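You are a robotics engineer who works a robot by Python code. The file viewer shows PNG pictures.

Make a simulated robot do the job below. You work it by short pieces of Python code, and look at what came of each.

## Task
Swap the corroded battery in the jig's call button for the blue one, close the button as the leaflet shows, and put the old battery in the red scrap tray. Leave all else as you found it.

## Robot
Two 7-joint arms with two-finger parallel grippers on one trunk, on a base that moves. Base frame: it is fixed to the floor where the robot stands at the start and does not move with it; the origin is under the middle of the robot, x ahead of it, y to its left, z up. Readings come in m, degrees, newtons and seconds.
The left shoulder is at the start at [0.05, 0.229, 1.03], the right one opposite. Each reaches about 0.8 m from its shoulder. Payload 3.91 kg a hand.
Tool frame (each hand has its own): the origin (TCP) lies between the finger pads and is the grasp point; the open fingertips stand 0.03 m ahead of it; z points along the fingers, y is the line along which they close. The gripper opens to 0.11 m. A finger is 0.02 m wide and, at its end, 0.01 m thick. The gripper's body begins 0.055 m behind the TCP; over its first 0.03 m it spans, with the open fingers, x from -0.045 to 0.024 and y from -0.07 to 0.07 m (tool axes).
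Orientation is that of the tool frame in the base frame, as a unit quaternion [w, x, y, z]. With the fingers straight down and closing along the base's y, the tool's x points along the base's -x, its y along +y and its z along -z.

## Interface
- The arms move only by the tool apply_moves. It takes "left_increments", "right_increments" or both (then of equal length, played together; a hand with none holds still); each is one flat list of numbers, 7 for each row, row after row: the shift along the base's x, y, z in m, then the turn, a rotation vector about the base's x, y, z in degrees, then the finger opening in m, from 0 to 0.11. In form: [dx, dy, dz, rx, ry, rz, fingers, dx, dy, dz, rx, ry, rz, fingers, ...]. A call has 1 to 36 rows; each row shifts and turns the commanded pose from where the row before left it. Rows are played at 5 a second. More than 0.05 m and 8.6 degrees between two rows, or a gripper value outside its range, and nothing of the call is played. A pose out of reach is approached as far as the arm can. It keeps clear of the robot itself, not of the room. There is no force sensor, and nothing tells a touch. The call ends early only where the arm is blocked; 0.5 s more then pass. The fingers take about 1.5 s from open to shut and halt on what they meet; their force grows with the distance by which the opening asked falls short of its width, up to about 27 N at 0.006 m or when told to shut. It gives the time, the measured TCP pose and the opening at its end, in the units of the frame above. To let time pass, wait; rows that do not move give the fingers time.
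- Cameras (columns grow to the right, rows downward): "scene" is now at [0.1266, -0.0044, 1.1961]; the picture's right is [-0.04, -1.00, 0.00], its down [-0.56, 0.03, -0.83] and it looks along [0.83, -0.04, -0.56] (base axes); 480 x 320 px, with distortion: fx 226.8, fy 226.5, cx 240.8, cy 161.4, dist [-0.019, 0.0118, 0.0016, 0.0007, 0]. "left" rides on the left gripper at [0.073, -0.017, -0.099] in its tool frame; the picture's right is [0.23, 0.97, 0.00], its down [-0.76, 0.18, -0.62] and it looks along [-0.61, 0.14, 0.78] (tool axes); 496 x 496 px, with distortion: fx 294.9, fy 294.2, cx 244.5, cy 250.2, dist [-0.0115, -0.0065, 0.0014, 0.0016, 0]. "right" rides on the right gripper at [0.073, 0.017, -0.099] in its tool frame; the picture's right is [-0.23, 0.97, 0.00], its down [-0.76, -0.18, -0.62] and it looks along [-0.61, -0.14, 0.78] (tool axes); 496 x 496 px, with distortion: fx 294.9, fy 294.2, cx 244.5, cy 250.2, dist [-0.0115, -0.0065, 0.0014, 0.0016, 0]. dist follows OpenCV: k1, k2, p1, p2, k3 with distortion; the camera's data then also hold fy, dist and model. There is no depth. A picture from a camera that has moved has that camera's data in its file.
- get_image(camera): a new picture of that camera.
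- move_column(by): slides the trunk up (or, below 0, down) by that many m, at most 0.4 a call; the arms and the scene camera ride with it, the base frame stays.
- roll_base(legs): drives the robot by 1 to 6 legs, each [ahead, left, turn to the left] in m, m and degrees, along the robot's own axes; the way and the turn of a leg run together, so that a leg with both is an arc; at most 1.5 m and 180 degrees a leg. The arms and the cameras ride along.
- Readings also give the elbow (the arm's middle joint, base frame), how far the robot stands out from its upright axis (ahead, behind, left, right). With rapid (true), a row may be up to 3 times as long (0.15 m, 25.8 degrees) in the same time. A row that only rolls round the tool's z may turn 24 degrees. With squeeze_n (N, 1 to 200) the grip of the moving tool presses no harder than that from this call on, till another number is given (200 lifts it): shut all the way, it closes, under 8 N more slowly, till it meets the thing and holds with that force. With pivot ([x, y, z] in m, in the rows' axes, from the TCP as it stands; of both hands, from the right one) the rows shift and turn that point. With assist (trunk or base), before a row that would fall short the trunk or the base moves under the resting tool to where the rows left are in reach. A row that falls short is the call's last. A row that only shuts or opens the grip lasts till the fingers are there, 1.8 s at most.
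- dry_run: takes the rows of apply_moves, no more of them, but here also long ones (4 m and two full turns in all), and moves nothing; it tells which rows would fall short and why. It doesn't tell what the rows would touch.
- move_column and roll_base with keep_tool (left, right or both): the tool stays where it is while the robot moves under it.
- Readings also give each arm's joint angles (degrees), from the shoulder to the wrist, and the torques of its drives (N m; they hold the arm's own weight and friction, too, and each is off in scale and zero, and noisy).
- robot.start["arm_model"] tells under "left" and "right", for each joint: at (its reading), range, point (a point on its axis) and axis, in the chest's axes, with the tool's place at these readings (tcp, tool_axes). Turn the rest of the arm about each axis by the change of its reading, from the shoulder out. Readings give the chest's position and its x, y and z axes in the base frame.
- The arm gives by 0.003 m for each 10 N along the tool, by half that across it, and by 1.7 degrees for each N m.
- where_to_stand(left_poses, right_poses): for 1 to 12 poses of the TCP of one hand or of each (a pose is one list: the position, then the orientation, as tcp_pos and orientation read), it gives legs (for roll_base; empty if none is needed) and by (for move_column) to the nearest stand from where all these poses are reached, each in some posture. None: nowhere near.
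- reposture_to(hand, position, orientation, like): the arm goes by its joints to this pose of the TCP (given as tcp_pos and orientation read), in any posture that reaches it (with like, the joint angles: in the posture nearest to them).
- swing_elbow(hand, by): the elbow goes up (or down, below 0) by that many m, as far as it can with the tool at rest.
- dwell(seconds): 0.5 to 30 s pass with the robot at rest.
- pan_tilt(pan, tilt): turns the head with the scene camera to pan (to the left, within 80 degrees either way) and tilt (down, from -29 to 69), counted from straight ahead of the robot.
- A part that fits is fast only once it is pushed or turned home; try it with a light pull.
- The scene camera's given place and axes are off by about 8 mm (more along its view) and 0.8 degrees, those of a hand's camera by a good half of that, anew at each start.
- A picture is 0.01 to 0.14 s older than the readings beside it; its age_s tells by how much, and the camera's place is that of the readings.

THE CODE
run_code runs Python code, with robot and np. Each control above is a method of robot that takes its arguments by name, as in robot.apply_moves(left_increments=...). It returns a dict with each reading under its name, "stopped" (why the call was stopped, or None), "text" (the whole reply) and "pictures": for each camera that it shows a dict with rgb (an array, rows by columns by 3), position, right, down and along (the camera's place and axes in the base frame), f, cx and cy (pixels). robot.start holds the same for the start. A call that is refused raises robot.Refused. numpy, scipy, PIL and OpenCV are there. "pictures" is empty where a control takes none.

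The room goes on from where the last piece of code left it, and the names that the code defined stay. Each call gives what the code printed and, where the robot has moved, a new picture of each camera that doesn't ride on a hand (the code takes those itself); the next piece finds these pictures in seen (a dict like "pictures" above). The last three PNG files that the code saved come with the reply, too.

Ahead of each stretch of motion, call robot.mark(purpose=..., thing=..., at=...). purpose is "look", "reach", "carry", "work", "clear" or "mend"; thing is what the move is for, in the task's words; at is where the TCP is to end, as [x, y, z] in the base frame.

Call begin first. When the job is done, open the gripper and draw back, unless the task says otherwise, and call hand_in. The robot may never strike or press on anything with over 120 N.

Request:
begin()

```text
The code runs in /workdir/runs/start0.
clock: 0.0
left_tcp_pos: [0.4509, 0.1281, 0.9106]
left_orientation: [-0.001, 0.0, 1.0, 0.001]
left_grip_width: 0.1099
left_joint angles: [89.9, 34.5, -77.2, 100.8, -87.7, 102.5, -113.4]
left_joint torques: [12.74, -0.46, 6.04, -0.21, 0.02, 0.11, -0.12]
left_elbow: [0.316, 0.3901, 1.0363]
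right_tcp_pos: [0.3369, -0.2446, 0.99]
right_orientation: [0.0, 0.0, 1.0, 0.0]
right_grip_width: 0.11
right_joint angles: [-16.6, 131.7, 34.3, 123.4, -50.3, 77.7, -132.1]
right_joint torques: [7.44, 4.57, 4.02, -3.87, 0.0, 0.03, 0.01]
right_elbow: [0.1258, -0.4518, 1.2328]
trunk travel left (down, up): [-0.25, 0.253]
robot x, y, heading: [0.0009, 0.0013, 0.1]
stands out: [0.496, 0.295, 0.453, 0.526]
chest position: [-0.0009, -0.001, 1.0292]
chest axes: [[1.0, 0.0, 0.0], [0.0, 1.0, 0.0], [0.0, 0.0, 1.0]]
head pan, tilt: [-2.6, 33.8]
at 0 s; pictures: scene
```

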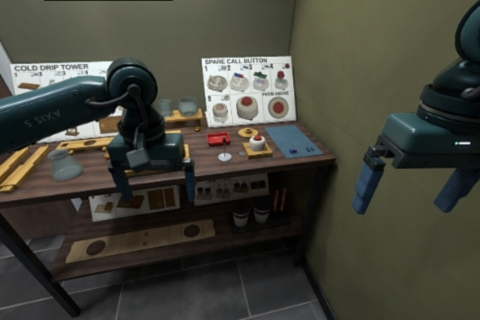

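```python
from PIL import Image
import cv2, json
print(robot.start.keys())
print(robot.start['text'])
print(json.dumps(robot.start['arm_model'],default=str))
def save(p,name,scale=2,crop=None):
    a=p['rgb'] if isinstance(p,dict) else p
    if crop: a=a[crop[1]:crop[3],crop[0]:crop[2]]
    Image.fromarray(a.astype(np.uint8)).resize((int(a.shape[1]*scale),int(a.shape[0]*scale)),Image.BICUBIC).save(name)
s=robot.get_image(camera='scene'); print(s['text']); p=s['pictures']['scene']; print({k:v for k,v in p.items() if k!='rgb'})
save(p,'s.png',3)
save(p,'s2.png',8,(190,45,345,175))
r=robot.get_image(camera='right');save(r['pictures']['right'],'r.png',2)
```

```text
dict_keys(['stopped', 'text', 'clock', 'left_tcp_pos', 'left_orientation', 'left_grip_width', 'left_joint angles', 'left_joint torques', 'left_elbow', 'right_tcp_pos', 'right_orientation', 'right_grip_width', 'right_joint angles', 'right_joint torques', 'right_elbow', 'trunk travel left (down, up)', 'robot x, y, heading', 'stands out', 'chest position', 'chest axes', 'head pan, tilt', 'pictures', 'arm_model'])
clock: 0.0
left_tcp_pos: [0.4509, 0.1281, 0.9106]
left_orientation: [-0.001, 0.0, 1.0, 0.001]
left_grip_width: 0.1099
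left_joint angles: [89.9, 34.5, -77.2, 100.8, -87.7, 102.5, -113.4]
left_joint torques: [12.74, -0.46, 6.04, -0.21, 0.02, 0.11, -0.12]
left_elbow: [0.316, 0.3901, 1.0363]
right_tcp_pos: [0.3369, -0.2446, 0.99]
right_orientation: [0.0, 0.0, 1.0, 0.0]
right_grip_width: 0.11
right_joint angles: [-16.6, 131.7, 34.3, 123.4, -50.3, 77.7, -132.1]
right_joint torques: [7.44, 4.57, 4.02, -3.87, 0.0, 0.03, 0.01]
right_elbow: [0.1258, -0.4518, 1.2328]
trunk travel left (down, up): [-0.25, 0.253]
robot x, y, heading: [0.0009, 0.0013, 0.1]
stands out: [0.496, 0.295, 0.453, 0.526]
chest position: [-0.0009, -0.001, 1.0292]
chest axes: [[1.0, 0.0, 0.0], [0.0, 1.0, 0.0], [0.0, 0.0, 1.0]]
head pan, tilt: [-2.6, 33.8]
{"left": {"at": [89.88, 34.46, -77.17, 100.85, -87.66, 102.54, -113.36], "range": [[-66.0, 170.0], [-23.0, 147.0], [-147.0, 147.0], [2.0, 144.0], [-164.0, 164.0], [-115.0, 115.0], [-172.0, 172.0]], "point": [[0.05, 0.1646, 0.0], [0.05, 0.229, 0.0], [0.1267, 0.2816, -0.0002], [0.3166, 0.3883, 0.0039], [0.3721, 0.3104, 0.0255], [0.4511, 0.1276, 0.0698], [0.4511, 0.1276, 0.0148]], "axis": [[0.0, -1.0, 0.0], [0.0021, 0.0, 1.0], [-0.8245, -0.5658, 0.0017], [0.1236, -0.183, -0.9753], [-0.3871, 0.8961, -0.2172], [0.918, 0.3966, 0.0], [0.0, 0.0001, 1.0]], "slides": [false, false, false, false, false, false, false], "tcp": [0.451, 0.1276, -0.1202], "tool_axes": [[-1.0, -0.0001, 0.0], [-0.0001, 1.0, -0.0001], [0.0, -0.0001, -1.0]]}, "right": {"at": [-16.63, 131.68, 34.34, 123.44, -50.32, 77.72, -132.14], "range": [[-66.0, 170.0], [-23.0, 147.0], [-147.0, 147.0], [2.0, 144.0], [-164.0, 164.0], [-115.0, 115.0], [-172.0, 172.0]], "point": [[0.05, -0.1646, 0.0], [0.05, -0.229, 0.0], [0.0677, -0.2985, 0.0593], [0.1272, -0.453, 0.2009], [0.2034, -0.3918, 0.193], [0.3372, -0.244, 0.1499], [0.3373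, -0.2439, 0.0949]], "axis": [[0.0, -1.0, 0.0], [-0.9582, 0.0, 0.2862], [0.1903, -0.7469, 0.6371], [-0.3639, 0.5491, 0.7524], [0.6559, 0.7246, -0.2115], [-0.7413, 0.6711, 0.0003], [0.0006, 0.0011, -1.0]], "slides": [false, false, false, false, false, false, false], "tcp": [0.3374, -0.2438, -0.0401], "tool_axes": [[-1.0, 0.0003, -0.0006], [0.0003, 1.0, 0.0011], [0.0006, 0.0011, -1.0]]}}
taken
{'position': array([ 0.1266, -0.0044,  1.1961]), 'right': array([-0.045, -0.999,  0.   ]), 'down': array([-0.556 ,  0.025 , -0.8308]), 'along': array([ 0.83  , -0.0374, -0.5565]), 'f': 226.8, 'cx': 240.8, 'cy': 161.4, 'fy': 226.5, 'dist': array([-0.019 ,  0.0118,  0.0016,  0.0007,  0.    ]), 'model': 'radial', 'age_s': 0.112}
at 0 s; pictures: s.png, s2.png, r.png
```

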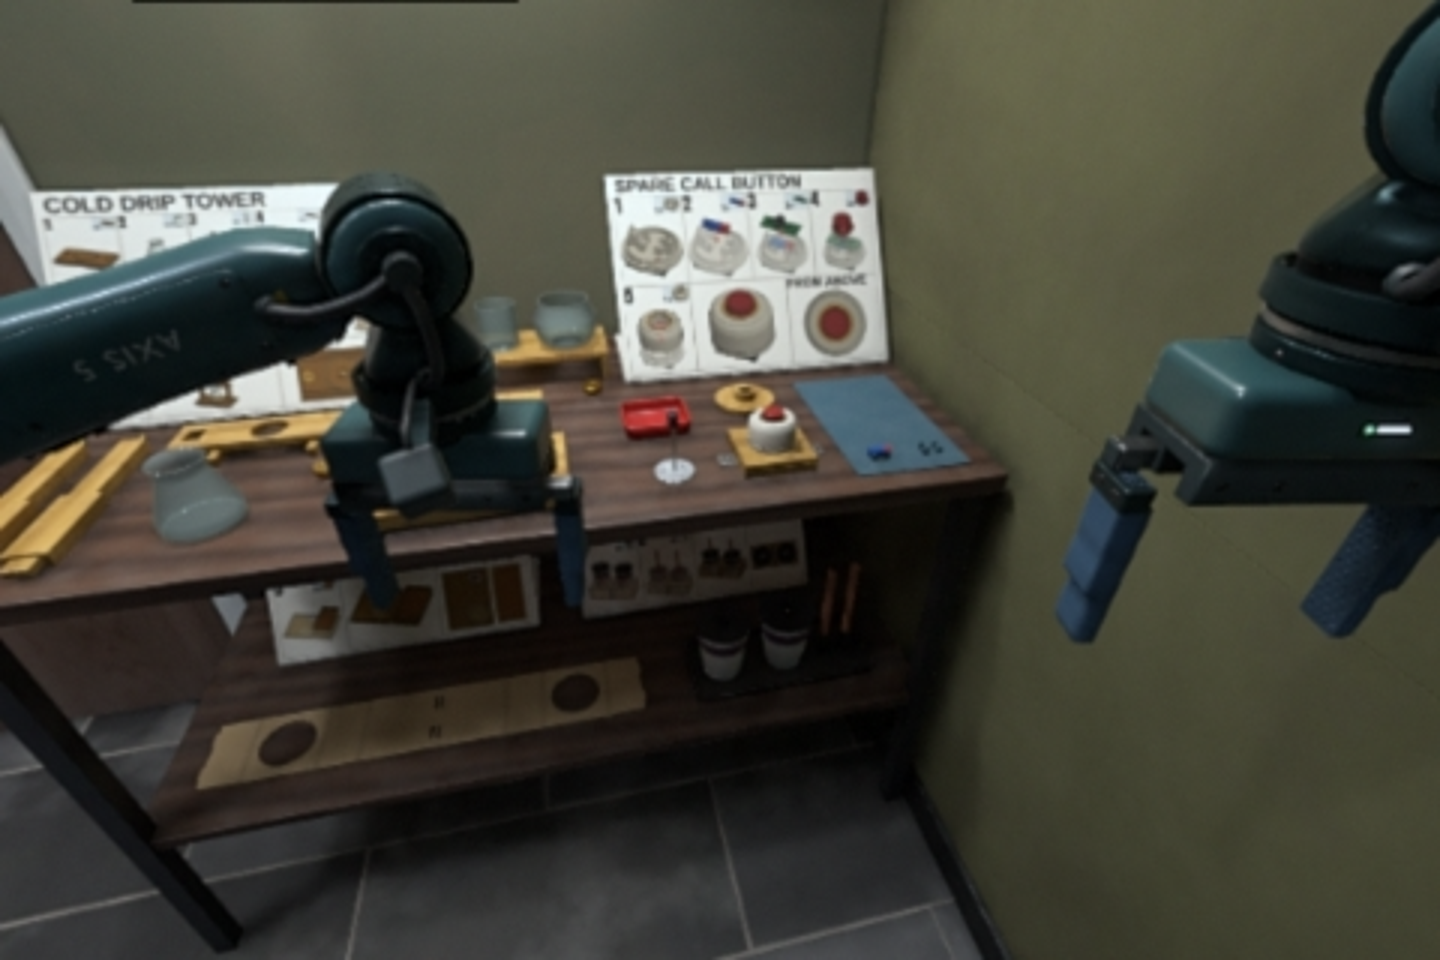

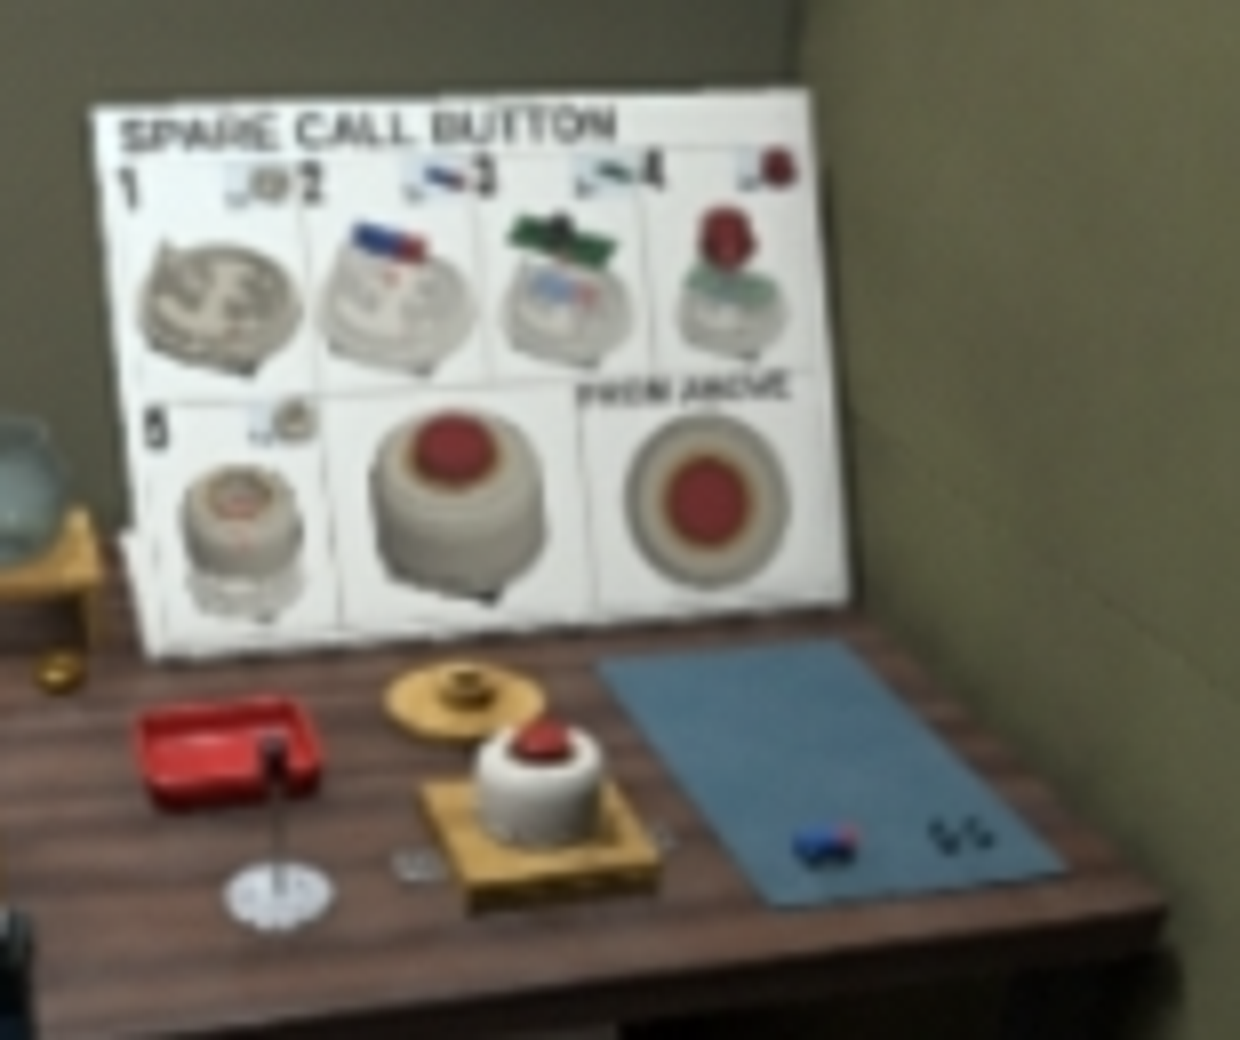

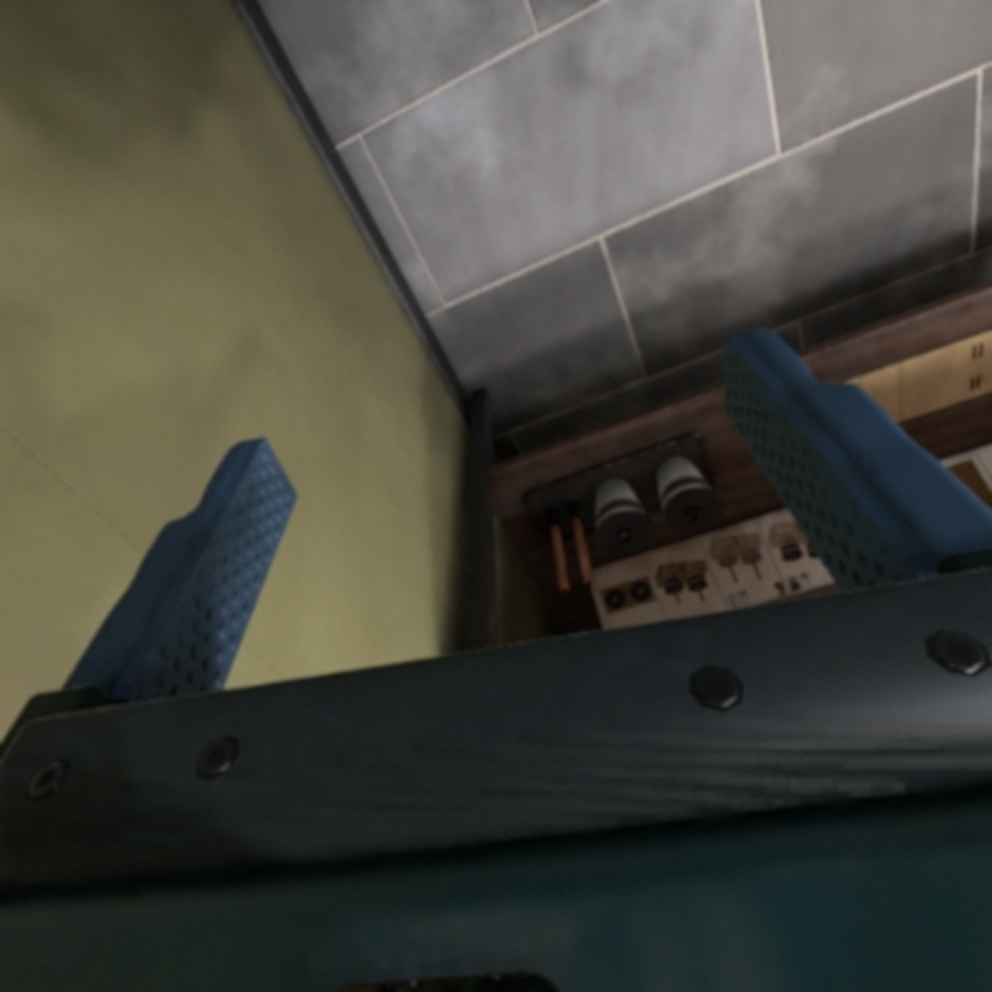

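```python
from scipy.spatial.transform import Rotation as Rot
def KD(p):
    return np.array([[p['f'],0,p['cx']],[0,p.get('fy',p['f']),p['cy']],[0,0,1.]]),np.array(p.get('dist',np.zeros(5)),float)
def camR(p):
    M=np.array([p['right'],p['down'],p['along']],float).T
    U,_,Vt=np.linalg.svd(M); return U@Vt
def ray(p,u,v):
    K,D=KD(p); x=cv2.undistortPoints(np.array([[[u,v]]],float),K,D)[0,0]
    d=camR(p)@np.array([x[0],x[1],1.]); return np.array(p['position'],float),d/np.linalg.norm(d)
def onz(p,u,v,z):
    o,d=ray(p,u,v); return o+d*(z-o[2])/d[2]
def proj(p,X):
    K,D=KD(p); X=np.atleast_2d(np.array(X,float)); c=(X-p['position'])@camR(p)
    return cv2.projectPoints(c,np.zeros(3),np.zeros(3),K,D)[0][:,0]
def tri(obs):
    A=np.zeros((3,3));b=np.zeros(3)
    for p,u,v in obs:
        o,d=ray(p,u,v);M=np.eye(3)-np.outer(d,d);A+=M;b+=M@o
    X=np.linalg.solve(A,b); return X,[np.round(proj(p,X)[0]-[u,v],1) for p,u,v in obs]
np.set_printoptions(precision=4,suppress=True,linewidth=150)
S0=p; R0=r['pictures']['right']
L0=robot.get_image(camera='left')['pictures']['left']; save(L0,'l.png',2)
def q3(u,v): return (u+.5)/3-.5,(v+.5)/3-.5
for n,uv in dict(legR=(895,798),legL=(230,950),wall1=(915,790),wall2=(1000,955),tile=(712,783),tile2=(750,950)).items(): print(n,onz(S0,*q3(*uv),0))
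for n,uv in dict(legR=(478,392),wall1=(440,345),wall2=(255,0),tile=(603,238)).items(): print(n,onz(R0,uv[0]/2,uv[1]/2,0))
for z in (0.7,0.75,0.8,0.85):
    print(z,[onz(S0,*q3(*uv),z)[:2] for uv in [(1006,476),(0,608),(890,365),(772,450)]])
print(tri([(S0,*q3(722,668)),(R0,683/2,478/2)]))
```

```text
legR [ 0.8424 -0.3586  0.    ]
legL [0.6373 0.7484 0.    ]
wall1 [ 0.8566 -0.4006  0.    ]
wall2 [ 0.5765 -0.4559  0.    ]
tile [ 0.8886 -0.0168  0.    ]
tile2 [ 0.601  -0.0672  0.    ]
legR [ 0.8233 -0.3806  0.    ]
wall1 [ 0.7065 -0.4283  0.    ]
wall2 [ 0.1413 -0.5407  0.    ]
tile [ 0.5804 -0.0964  0.    ]
0.7 [array([ 0.8721, -0.4172]), array([0.6732, 0.7244]), array([ 1.2391, -0.3522]), array([ 0.9532, -0.1107])]
0.75 [array([ 0.7969, -0.3756]), array([0.6181, 0.651 ]), array([ 1.127 , -0.3171]), array([ 0.8699, -0.1   ])]
0.8 [array([ 0.7218, -0.334 ]), array([0.563 , 0.5775]), array([ 1.0149, -0.2821]), array([ 0.7866, -0.0893])]
0.85 [array([ 0.6467, -0.2924]), array([0.5079, 0.5041]), array([ 0.9027, -0.247 ]), array([ 0.7033, -0.0786])]
(array([ 0.9249, -0.0386,  0.276 ]), [array([0.1, 0.6]), array([0.4, 0.9])])
at 0 s; pictures: l.png
```

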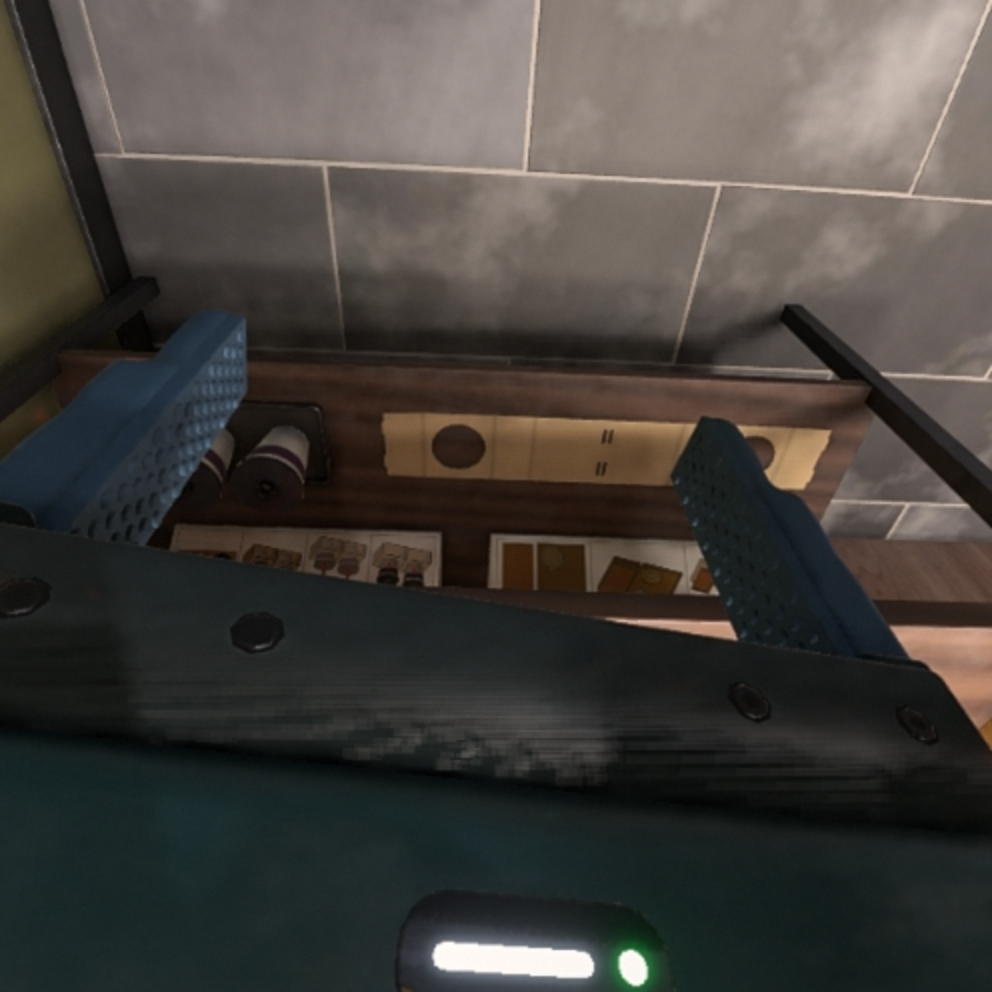

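```python
ST=dict(robot.start)
def upd(r):
    for k,v in r.items():
        if k not in('pictures','text'): ST[k]=v
    return r
def show(r,h='right'):
    print('stop:',r.get('stopped'),'| t',r.get('clock'),'| pos',r[h+'_tcp_pos'],'q',r[h+'_orientation'],'w',r[h+'_grip_width'])
    print('   j',r[h+'_joint angles'],'tq',r[h+'_joint torques'],'elb',r[h+'_elbow'])
def q2R(q): return Rot.from_quat([q[1],q[2],q[3],q[0]])
def R2q(R):
    q=R.as_quat(); return [float(q[3]),float(q[0]),float(q[1]),float(q[2])]
robot.mark(purpose='clear',thing='idle left hand, away from the bench things',at=[0.33,0.24,0.99])
d=np.array([0.33,0.24,0.99])-np.array(ST['left_tcp_pos'])
w=np.array([.12,.24,.28,.24,.12])
r=upd(robot.apply_moves(left_increments=[float(x) for k in w for x in [*(d*k),0,0,0,0.11]])); show(r,'left')
th=np.radians(10.2); u,v=0.385,0.07
xy=np.array([u*np.cos(th)-v*np.sin(th),u*np.sin(th)+v*np.cos(th)])
a=xy@[np.cos(th/2),np.sin(th/2)]; l=xy@[-np.sin(th/2),np.cos(th/2)]
robot.mark(purpose='reach',thing='call button in the jig',at=[0.73,-0.04,0.99])
r=upd(robot.roll_base(legs=[[float(a),float(l),10.1]])); print(r['text'])
S1=robot.get_image(camera='scene')['pictures']['scene']; save(S1,'s.png',3)
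R1=robot.get_image(camera='right')['pictures']['right']; save(R1['rgb'][::-1,::-1],'r.png',2)
```

```text
Traceback (most recent call last):
  File "code3", line 16, in <module>
    r=upd(robot.apply_moves(left_increments=[float(x) for k in w for x in [*(d*k),0,0,0,0.11]])); show(r,'left')
          ~~~~~~~~~~~~~~~~~^^^^^^^^^^^^^^^^^^^^^^^^^^^^^^^^^^^^^^^^^^^^^^^^^^^^^^^^^^^^^^^^^^^^
Refused: row 3 steps farther than a row can; nothing moved
at 0 s; pictures: scene
```

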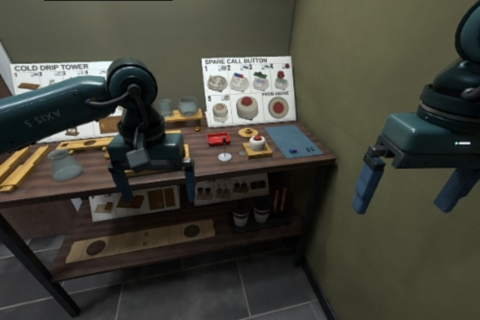

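```python
w=np.array([.09,.18,.23,.23,.18,.09])
r=upd(robot.apply_moves(left_increments=[float(x) for k in w for x in [*(d*k),0,0,0,0.11]])); show(r,'left')
th=np.radians(10.2); u,v=0.385,0.07
xy=np.array([u*np.cos(th)-v*np.sin(th),u*np.sin(th)+v*np.cos(th)])
a=xy@[np.cos(th/2),np.sin(th/2)]; l=xy@[-np.sin(th/2),np.cos(th/2)]
robot.mark(purpose='reach',thing='call button in the jig',at=[0.73,-0.04,0.99])
r=upd(robot.roll_base(legs=[[float(a),float(l),10.1]])); print(r['text'])
S1=robot.get_image(camera='scene')['pictures']['scene']; save(S1,'s.png',3)
R1=robot.get_image(camera='right')['pictures']['right']; save(R1['rgb'][::-1,::-1],'r.png',2)
```

```text
stop: None | t 1.7 | pos [0.3287, 0.2407, 0.9905] q [0.0, 0.0, 1.0, 0.001] w 0.1099
   j [103.5, 62.1, -73.4, 125.2, -67.4, 109.0, -112.2] tq [8.31, -2.56, 4.77, -1.67, 0.17, 0.18, -0.13] elb [0.2069, 0.493, 1.0756]
clock: 4.4
left_tcp_pos: [0.6403, 0.429, 0.9913]
left_orientation: [0.0, -0.089, 0.996, 0.0]
left_grip_width: 0.1099
left_joint angles: [103.5, 62.0, -73.5, 125.1, -67.5, 108.9, -112.2]
left_joint torques: [8.05, -2.18, 4.79, -1.76, 0.06, 0.04, -0.11]
left_elbow: [0.4724, 0.656, 1.0747]
right_tcp_pos: [0.7325, -0.045, 0.9898]
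right_orientation: [0.0, -0.088, 0.996, 0.0]
right_grip_width: 0.11
right_joint angles: [-16.8, 131.7, 34.2, 123.7, -50.6, 77.4, -132.0]
right_joint torques: [7.74, 4.01, 4.15, -3.87, 0.02, -0.01, 0.01]
right_elbow: [0.5638, -0.288, 1.2325]
trunk travel left (down, up): [-0.252, 0.251]
robot x, y, heading: [0.3559, 0.1344, 10.2]
stands out: [0.385, 0.295, 0.559, 0.526]
chest position: [0.3574, 0.135, 1.033]
chest axes: [[0.9844, 0.1758, -0.0001], [-0.1758, 0.9844, -0.0001], [0.0001, 0.0001, 1.0]]
head pan, tilt: [-2.6, 33.8]
at 4 s; pictures: scene, s.png, r.png
```

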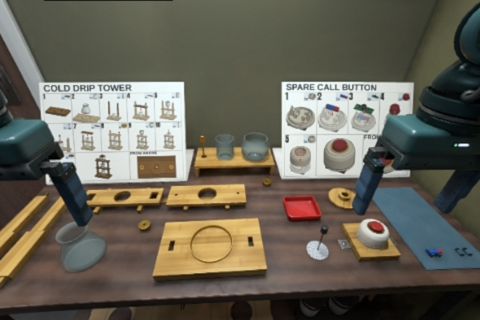

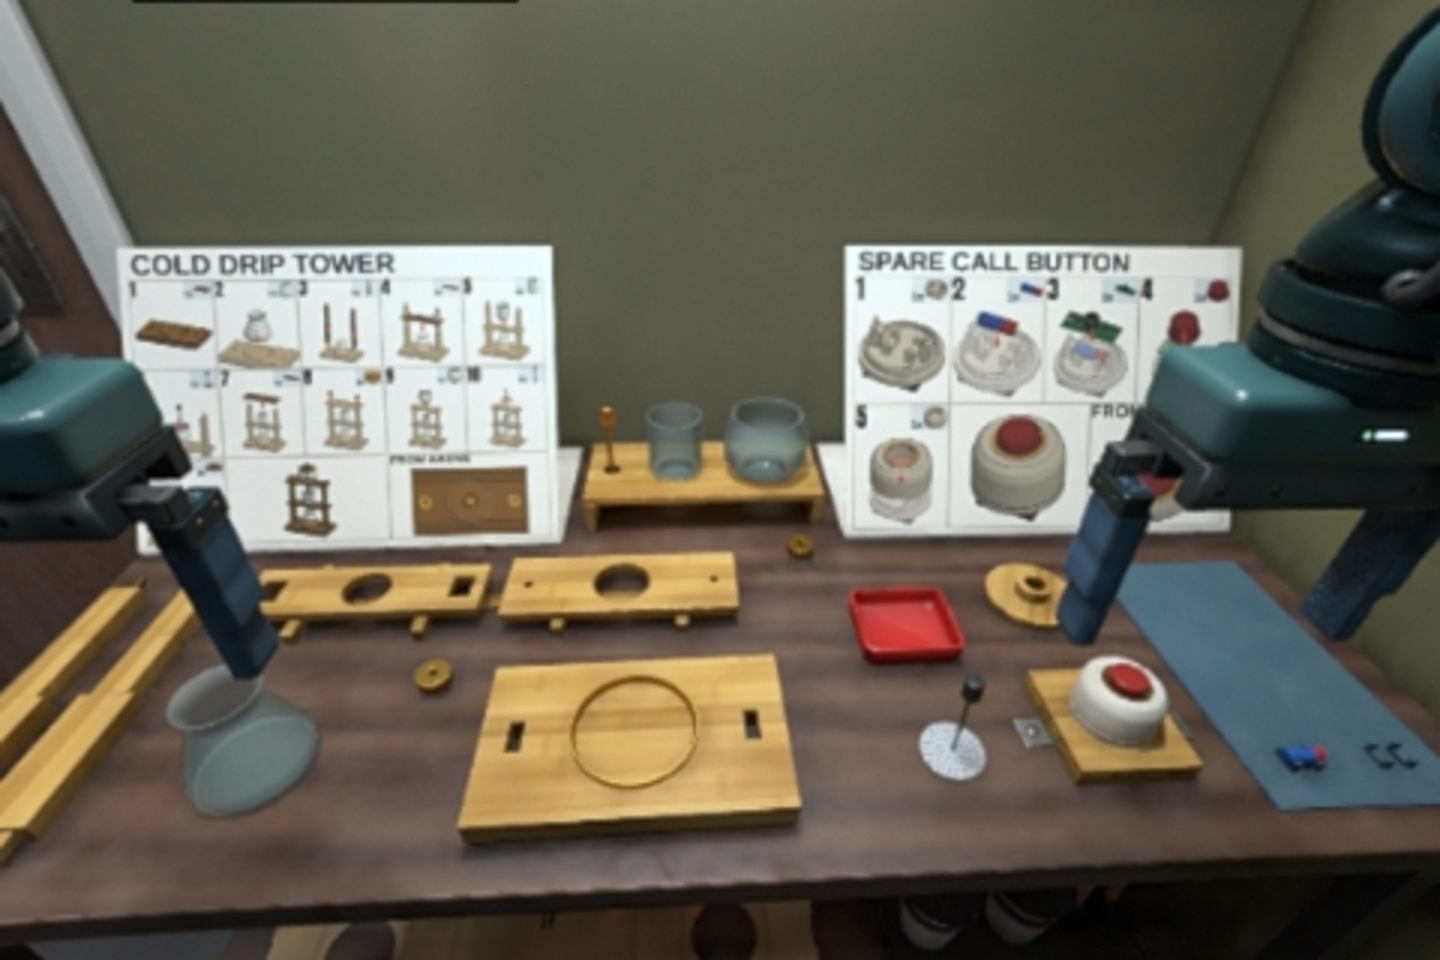

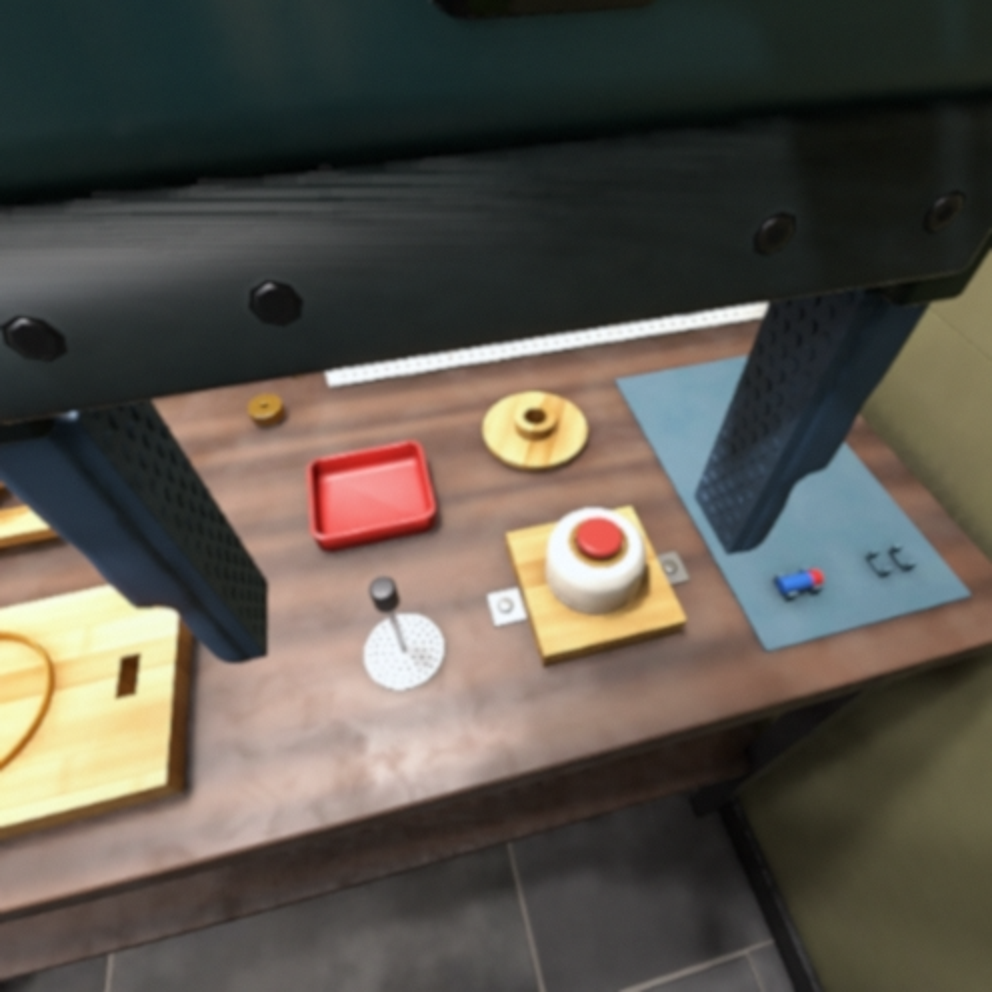

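```python
ims=[robot.get_image(camera='scene')['pictures']['scene']['rgb'].astype(float) for i in range(6)]
print([np.abs(i-ims[0]).mean() for i in ims])
A=np.mean(ims,0)
def up(a,name,scale,crop,sharp=0):
    a=np.array(a,np.float32)[crop[1]:crop[3],crop[0]:crop[2]]
    b=cv2.resize(a,None,fx=scale,fy=scale,interpolation=cv2.INTER_LANCZOS4)
    if sharp: b=b+sharp*(b-cv2.GaussianBlur(b,(0,0),scale*1.0))
    Image.fromarray(np.clip(b,0,255).astype(np.uint8)).save(name)
up(A,'s2.png',10,(278,78,418,182),0.8)
def rr(u,v,s=2): return 495-((u+.5)/s-.5),495-((v+.5)/s-.5)
pts=dict(button=((1128,679),(599,537)),jigFL=((1076,772),(543,655)),jigFR=((1201,764),(686,618)),jigBL=((1028,672),(506,532)),matFL=((1281,808),(766,649)),matBL=((1115,590),(615,380)),
 bat=((1303,752),(800,581)),cradle=((1391,756),(890,561)),tray=((908,630),(373,500)),knob=((972,686),(383,592)),screw=((1031,731),(505,605)))
for n,(a,b) in pts.items(): print(n,tri([(S1,*q3(*a)),(R1,*rr(*b))]))
up(R1['rgb'][::-1,::-1],'r.png',6,(230,230,490,340),0.5)
```

```text
[np.float64(0.0), np.float64(0.8038823784722222), np.float64(0.8035959201388889), np.float64(0.8045290798611111), np.float64(0.8036935763888889), np.float64(0.804609375)]
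button (array([ 0.8641, -0.1116,  0.7843]), [array([1.9, 2.4]), array([2.9, 4. ])])
jigFL (array([ 0.8085, -0.072 ,  0.7395]), [array([2.7, 3.1]), array([4. , 4.8])])
jigFR (array([ 0.8248, -0.1647,  0.7449]), [array([3.3, 2.6]), array([4.7, 3.9])])
jigBL (array([ 0.9014, -0.0562,  0.7406]), [array([1.3, 2.3]), array([2.1, 3.7])])
matFL (array([ 0.8036, -0.2128,  0.736 ]), [array([3.9, 2.2]), array([5.1, 3.1])])
matBL (array([ 1.0254, -0.1594,  0.7532]), [array([-0.3, -3. ]), array([-0.6, -5.1])])
bat (array([ 0.8438, -0.2437,  0.7492]), [array([4.2, 2.2]), array([5.6, 3. ])])
cradle (array([ 0.8588, -0.3171,  0.74  ]), [array([4.5, 1.5]), array([5.8, 1.7])])
tray (array([0.9373, 0.0416, 0.74  ]), [array([0.8, 2.4]), array([1.7, 4. ])])
knob (array([0.8213, 0.0162, 0.8062]), [array([1.5, 3. ]), array([2.9, 5.4])])
screw (array([ 0.8508, -0.0516,  0.7271]), [array([1.9, 2.8]), array([3. , 4.3])])
at 4 s; pictures: s2.png, r.png
```

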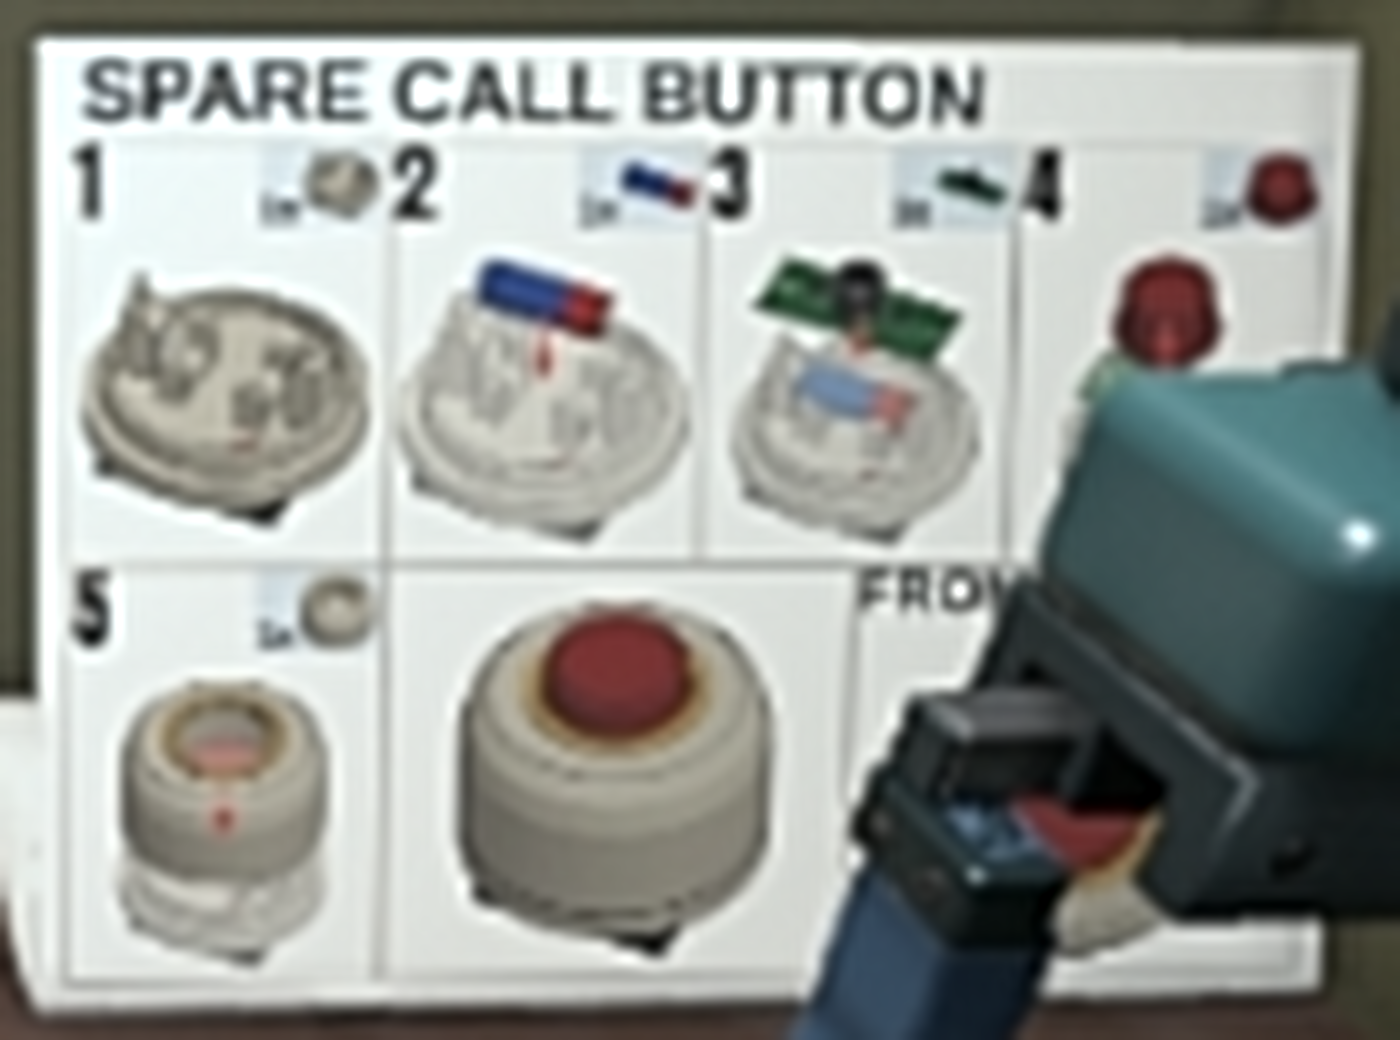

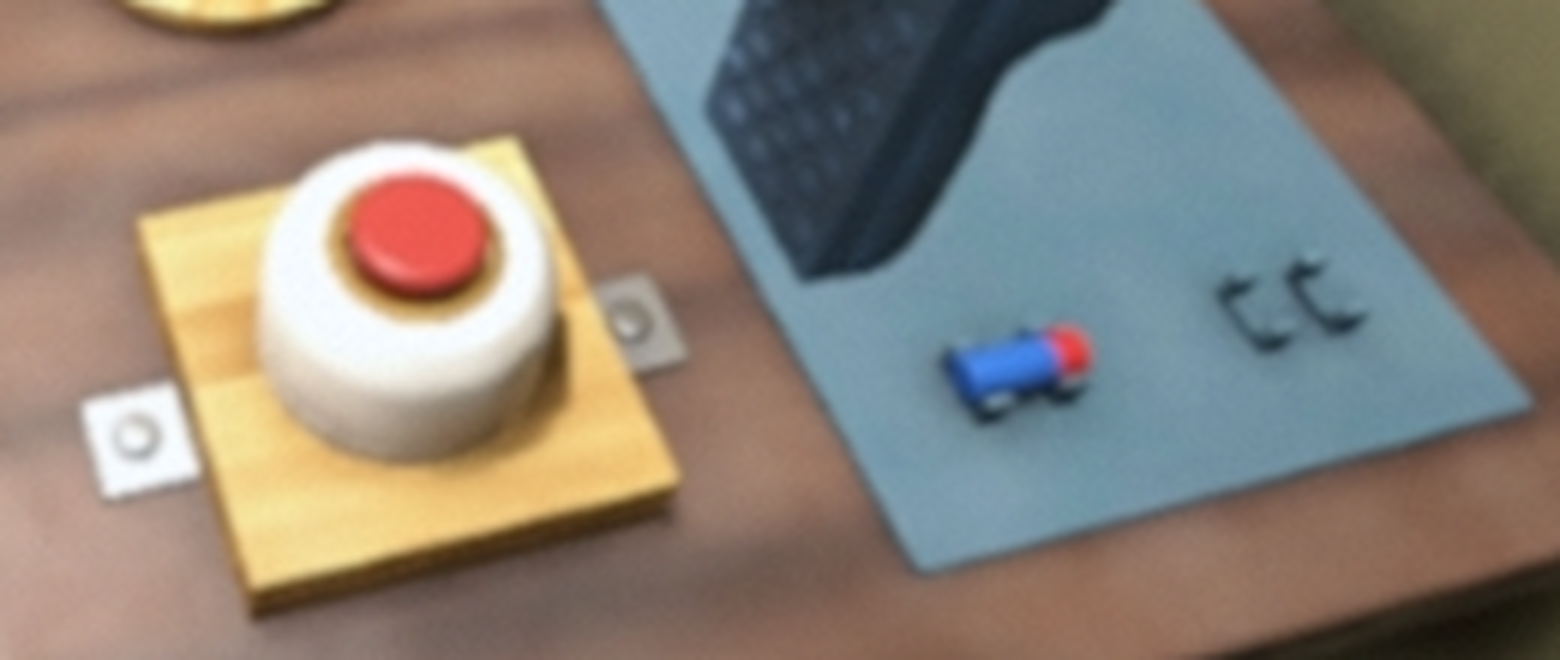

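```python
VIEWS={}
def snap(name,cam='right',n=3):
    rs=[robot.get_image(camera=cam) for i in range(n)]
    p=dict(rs[-1]['pictures'][cam]); p['rgb']=np.mean([x['pictures'][cam]['rgb'].astype(np.float32) for x in rs],0)
    upd(rs[-1]); 
    p['tp']=np.array(ST['right_tcp_pos']); p['tR']=q2R(ST['right_orientation']).as_matrix(); p['w']=ST['right_grip_width']
    VIEWS[name]=p; return p
x=robot.get_image(camera='right'); print(x.keys(), x['text'])
p=snap('a0')
print({k:v for k,v in p.items() if k!='rgb'})
print(p['tR'].T@(p['position']-p['tp'])); print(p['tR'].T@camR(p))
def draw(p,name,crop,scale,pts=(),lines=(),flip=False,gain=1,gamma=1,sharp=0.4,grid=0):
    a=np.array(p['rgb'],np.float32)[crop[1]:crop[3],crop[0]:crop[2]]
    b=cv2.resize(a,None,fx=scale,fy=scale,interpolation=cv2.INTER_CUBIC)
    if sharp: b=b+sharp*(b-cv2.GaussianBlur(b,(0,0),scale*1.2))
    b=np.clip(255*(np.clip(b*gain,0,255)/255)**gamma,0,255).astype(np.uint8).copy()
    f=lambda q:(int(round(((q[0]-crop[0]+.5)*scale-.5)*16)),int(round(((q[1]-crop[1]+.5)*scale-.5)*16)))
    for q in pts: cv2.circle(b,f(q),40,(255,0,255),-1,cv2.LINE_AA,4)
    for i,L in enumerate(lines):
        for q0,q1 in zip(L[:-1],L[1:]): cv2.line(b,f(q0),f(q1),[(0,255,0),(255,0,255),(0,255,255),(255,255,0)][i%4],1,cv2.LINE_AA,4)
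    if flip: b=b[::-1,::-1].copy()
    if name: Image.fromarray(b).save(name)
    return b
def fingerlines(p,w=None):
    w=p['w'] if w is None else w
    out=[]
    for s in(1,-1):
        P=np.array([[.01,s*w/2,-.02],[.01,s*w/2,.03],[-.01,s*w/2,.03],[-.01,s*w/2,-.02],[-.01,s*w/2,.03],[.01,s*w/2,.03],[.01,s*(w/2+.01),.03],[.01,s*(w/2+.01),.01]])
        out.append(proj(p,p['tp']+P@p['tR'].T))
    return out
a=draw(p,None,(60,190,180,310),7,lines=fingerlines(p),gamma=.6); b=draw(p,None,(340,140,460,260),7,lines=fingerlines(p),gamma=.6)
Image.fromarray(np.hstack([a,b])).save('f.png')
```

```text
dict_keys(['stopped', 'text', 'taken', 'pictures']) taken
{'position': array([ 0.6568, -0.0429,  1.0889]), 'right': array([0.0543, 0.9985, 0.0005]), 'down': array([ 0.7817, -0.0429,  0.6222]), 'along': array([ 0.6213, -0.0333, -0.7829]), 'f': 294.9, 'cx': 244.5, 'cy': 250.2, 'fy': 294.2, 'dist': array([-0.0115, -0.0065,  0.0014,  0.0016,  0.    ]), 'model': 'radial', 'age_s': 0.082, 'tp': array([ 0.7325, -0.045 ,  0.9898]), 'tR': array([[-0.9845, -0.1753,  0.    ],
       [-0.1753,  0.9845,  0.    ],
       [-0.    ,  0.    , -1.    ]]), 'w': 0.11}
[ 0.0742  0.0153 -0.0991]
[[-0.2285 -0.7621 -0.6058]
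 [ 0.9735 -0.1793 -0.1418]
 [-0.0006 -0.6222  0.7829]]
at 4 s; pictures: f.png
```

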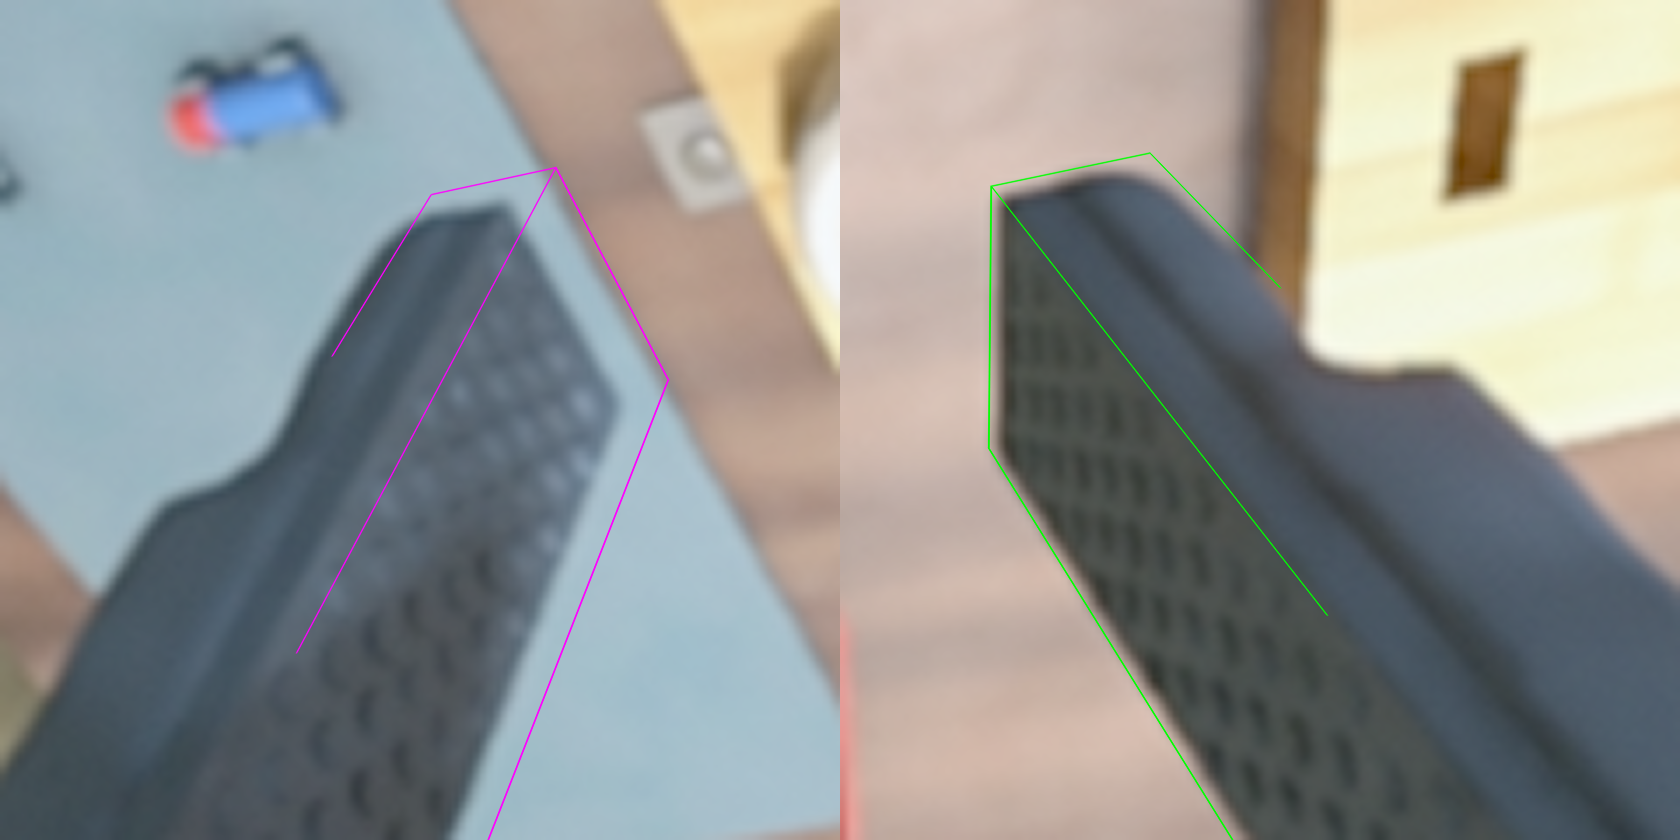

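```python
t0=np.array(robot.start['right_tcp_pos']);Rt0=q2R(robot.start['right_orientation']).as_matrix()
print(Rt0.T@(R0['position']-t0)); print(Rt0.T@camR(R0))
print(R1['position'],p['position'])
print(S1['position'], robot.get_image(camera='scene')['pictures']['scene']['position'])
x=robot.dry_run(right_increments=[0.1,0,-0.1,0,0,-90,0.11]); print(x)
x=robot.get_image(camera='right'); print(x['taken'])
```

```text
[ 0.075   0.0177 -0.0984]
[[-0.2279 -0.7611 -0.6073]
 [ 0.9737 -0.1787 -0.1414]
 [-0.0009 -0.6235  0.7818]]
[ 0.6568 -0.0429  1.0889] [ 0.6568 -0.0429  1.0889]
[0.4831 0.1526 1.1981] [0.4831 0.1526 1.1981]
{'stopped': None, 'text': 'every row is in reach', 'every row is in reach': '', 'pictures': {}}
at 4 s; pictures: scene
```

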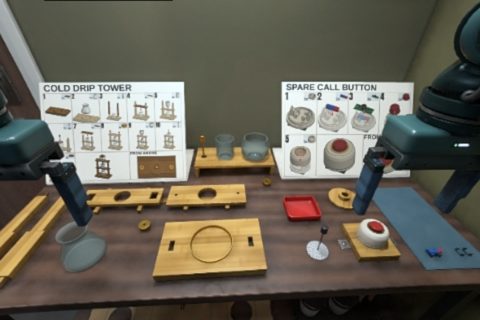

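```python
PSI=10.2
def B(u,v,z):
    c,s=np.cos(np.radians(PSI)),np.sin(np.radians(PSI)); return np.array([u*c-v*s,u*s+v*c,z])
def UV(X):
    c,s=np.cos(np.radians(PSI)),np.sin(np.radians(PSI)); X=np.array(X,float); return np.stack([X[...,0]*c+X[...,1]*s,-X[...,0]*s+X[...,1]*c,X[...,2]],-1)
RD=Rot.from_matrix(np.diag([-1.,1,-1]))
def Ryaw(y): return Rot.from_euler('z',PSI+y,degrees=True)*RD   # yaw relative to bench
for n,uv in dict(matFL=(766,649),matFR=(969,595),matBL=(615,380),edgeR=(985,560),edgeR2=(865,420),front1=(0,912),front2=(990,640),bat=(800,581),cradle=(890,561),tray=(373,500),lid=(535,432),strainer=(404,651),leaf=(330,386)).items(): print(n,UV(onz(R1,*rr(*uv),0.732)))
for n,uv in dict(jFL=(543,655),jFR=(686,618),jBL=(506,532),jBR=(633,506)).items(): print(n,UV(onz(R1,*rr(*uv),0.745)))
print('btn',UV(onz(R1,*rr(599,537),0.787)))
for uv in [(735,810),(820,985)]: print('wall',UV(onz(R1,*rr(*uv),0.08)))
CMD=dict(p=np.array([0.7318,-0.046,0.9899]),R=Ryaw(-0.05),w=0.11)
print(UV(CMD['p']))
def plan(wps,vmax=0.035,amax=7.5,nmin=2,ease=True,start=None):
    """wps: list of (pos,R,w); smooth path through them"""
    s=start or CMD
    P=[np.array(s['p'])];Rs=[s['R']];W=[s['w']]
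    for p_,R_,w_ in wps:
        P.append(P[-1] if p_ is None else np.array(p_,float));Rs.append(Rs[-1] if R_ is None else R_);W.append(W[-1] if w_ is None else w_)
    L=[max(np.linalg.norm(P[i+1]-P[i])/vmax,np.degrees((Rs[i+1]*Rs[i].inv()).magnitude())/amax,1e-6) for i in range(len(P)-1)]
    C=np.r_[0,np.cumsum(L)]; T=C[-1]
    n=max(nmin,int(np.ceil(T+(1.0 if ease else 0))))
    wt=np.ones(n)
    if ease and n>=3: wt[0]=wt[-1]=.5
    t=np.cumsum(wt)/wt.sum()*T
    rows=[];pp,RR=P[0],Rs[0]
    for tt in t:
        i=min(np.searchsorted(C,tt-1e-9)-1,len(L)-1); i=max(i,0); f=np.clip((tt-C[i])/L[i],0,1)
        q=P[i]+f*(P[i+1]-P[i]); Rq=Rot.from_rotvec(f*(Rs[i+1]*Rs[i].inv()).as_rotvec())*Rs[i]; w_=W[i]+f*(W[i+1]-W[i])
        rows.append([*(q-pp),*np.degrees((Rq*RR.inv()).as_rotvec()),min(max(w_,0),0.11)]); pp,RR=q,Rq
    return rows,dict(p=P[-1],R=Rs[-1],w=W[-1])
LOG=[]
def play(rows,end,**kw):
    r=upd(robot.apply_moves(right_increments=[float(x) for row in rows for x in row],**kw))
    CMD.update(end); report(r); return r
def report(r):
    e=UV(np.array(r['right_tcp_pos'])-CMD['p'])*1000; er=UV(np.degrees((q2R(r['right_orientation'])*CMD['R'].inv()).as_rotvec()))
    LOG.append((dict(CMD),r))
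    print('t',r['clock'],'stop',r['stopped'],'cmd',UV(CMD['p']),'err mm',e.round(1),'deg',er.round(2),'w',r['right_grip_width'])
    print('   j',r['right_joint angles'],'tq',r['right_joint torques'],'elbow',UV(r['right_elbow']).round(3))
def go(wps,vmax=0.035,amax=7.5,nmin=2,ease=True,dry=False,**kw):
    rows,end=plan(wps,vmax,amax,nmin,ease)
    if dry: print(len(rows),robot.dry_run(right_increments=[float(x) for row in rows for x in row])['text']); return
    return play(rows,end,**kw)
def grip(w,**kw): return play([[0,0,0,0,0,0,w]],dict(w=w),**kw)
def snap(name,cam='right',n=3):
    rs=[robot.get_image(camera=cam) for i in range(n)]
    p=dict(rs[-1]['pictures'][cam]); p['rgb']=np.mean([x['pictures'][cam]['rgb'].astype(np.float32) for x in rs],0)
    p['tp']=np.array(ST['right_tcp_pos']); p['tR']=q2R(ST['right_orientation']).as_matrix(); p['w']=ST['right_grip_width']; p['cmd']=dict(CMD)
    VIEWS[name]=p; return p
VIEWS['a0']['cmd']=dict(CMD)
go([(B(0.83,-0.263,0.87),Ryaw(-90),None),(B(0.83,-0.263,0.79),None,None),(B(0.79,-0.39,0.77),None,None),(B(0.97,-0.39,0.77),None,None),(B(0.93,-0.12,0.79),None,None)],dry=True)
```

```text
matFL [ 0.7491 -0.3583  0.732 ]
matFR [ 0.751  -0.5142  0.732 ]
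matBL [ 1.0157 -0.3536  0.732 ]
edgeR [ 0.7723 -0.5455  0.732 ]
edgeR2 [ 0.9175 -0.5458  0.732 ]
front1 [0.709  0.0822 0.732 ]
front2 [ 0.7194 -0.5046  0.732 ]
bat [ 0.7887 -0.4061  0.732 ]
cradle [ 0.788  -0.4777  0.732 ]
tray [ 0.928  -0.1261  0.732 ]
lid [ 0.9691 -0.2654  0.732 ]
strainer [ 0.8017 -0.1332  0.732 ]
leaf [ 1.067  -0.1012  0.732 ]
jFL [ 0.7736 -0.2163  0.745 ]
jFR [ 0.7761 -0.3116  0.745 ]
jBL [ 0.8673 -0.2157  0.745 ]
jBR [ 0.8682 -0.3113  0.745 ]
btn [ 0.8225 -0.2635  0.787 ]
wall [ 0.7238 -0.5471  0.08  ]
wall [ 0.5017 -0.5612  0.08  ]
[ 0.7121 -0.1749  0.9899]
33 right hand would fall short: row 24, 25, 32, 33 (row 24: joint 1, 2 at its end (1 is at the shoulder); short by 0.033 m and 0.0 degrees; another posture of the arm reaches the last pose; with assist the robot looks for a place from which the rows are in reach)
at 4 s; pictures: scene
```

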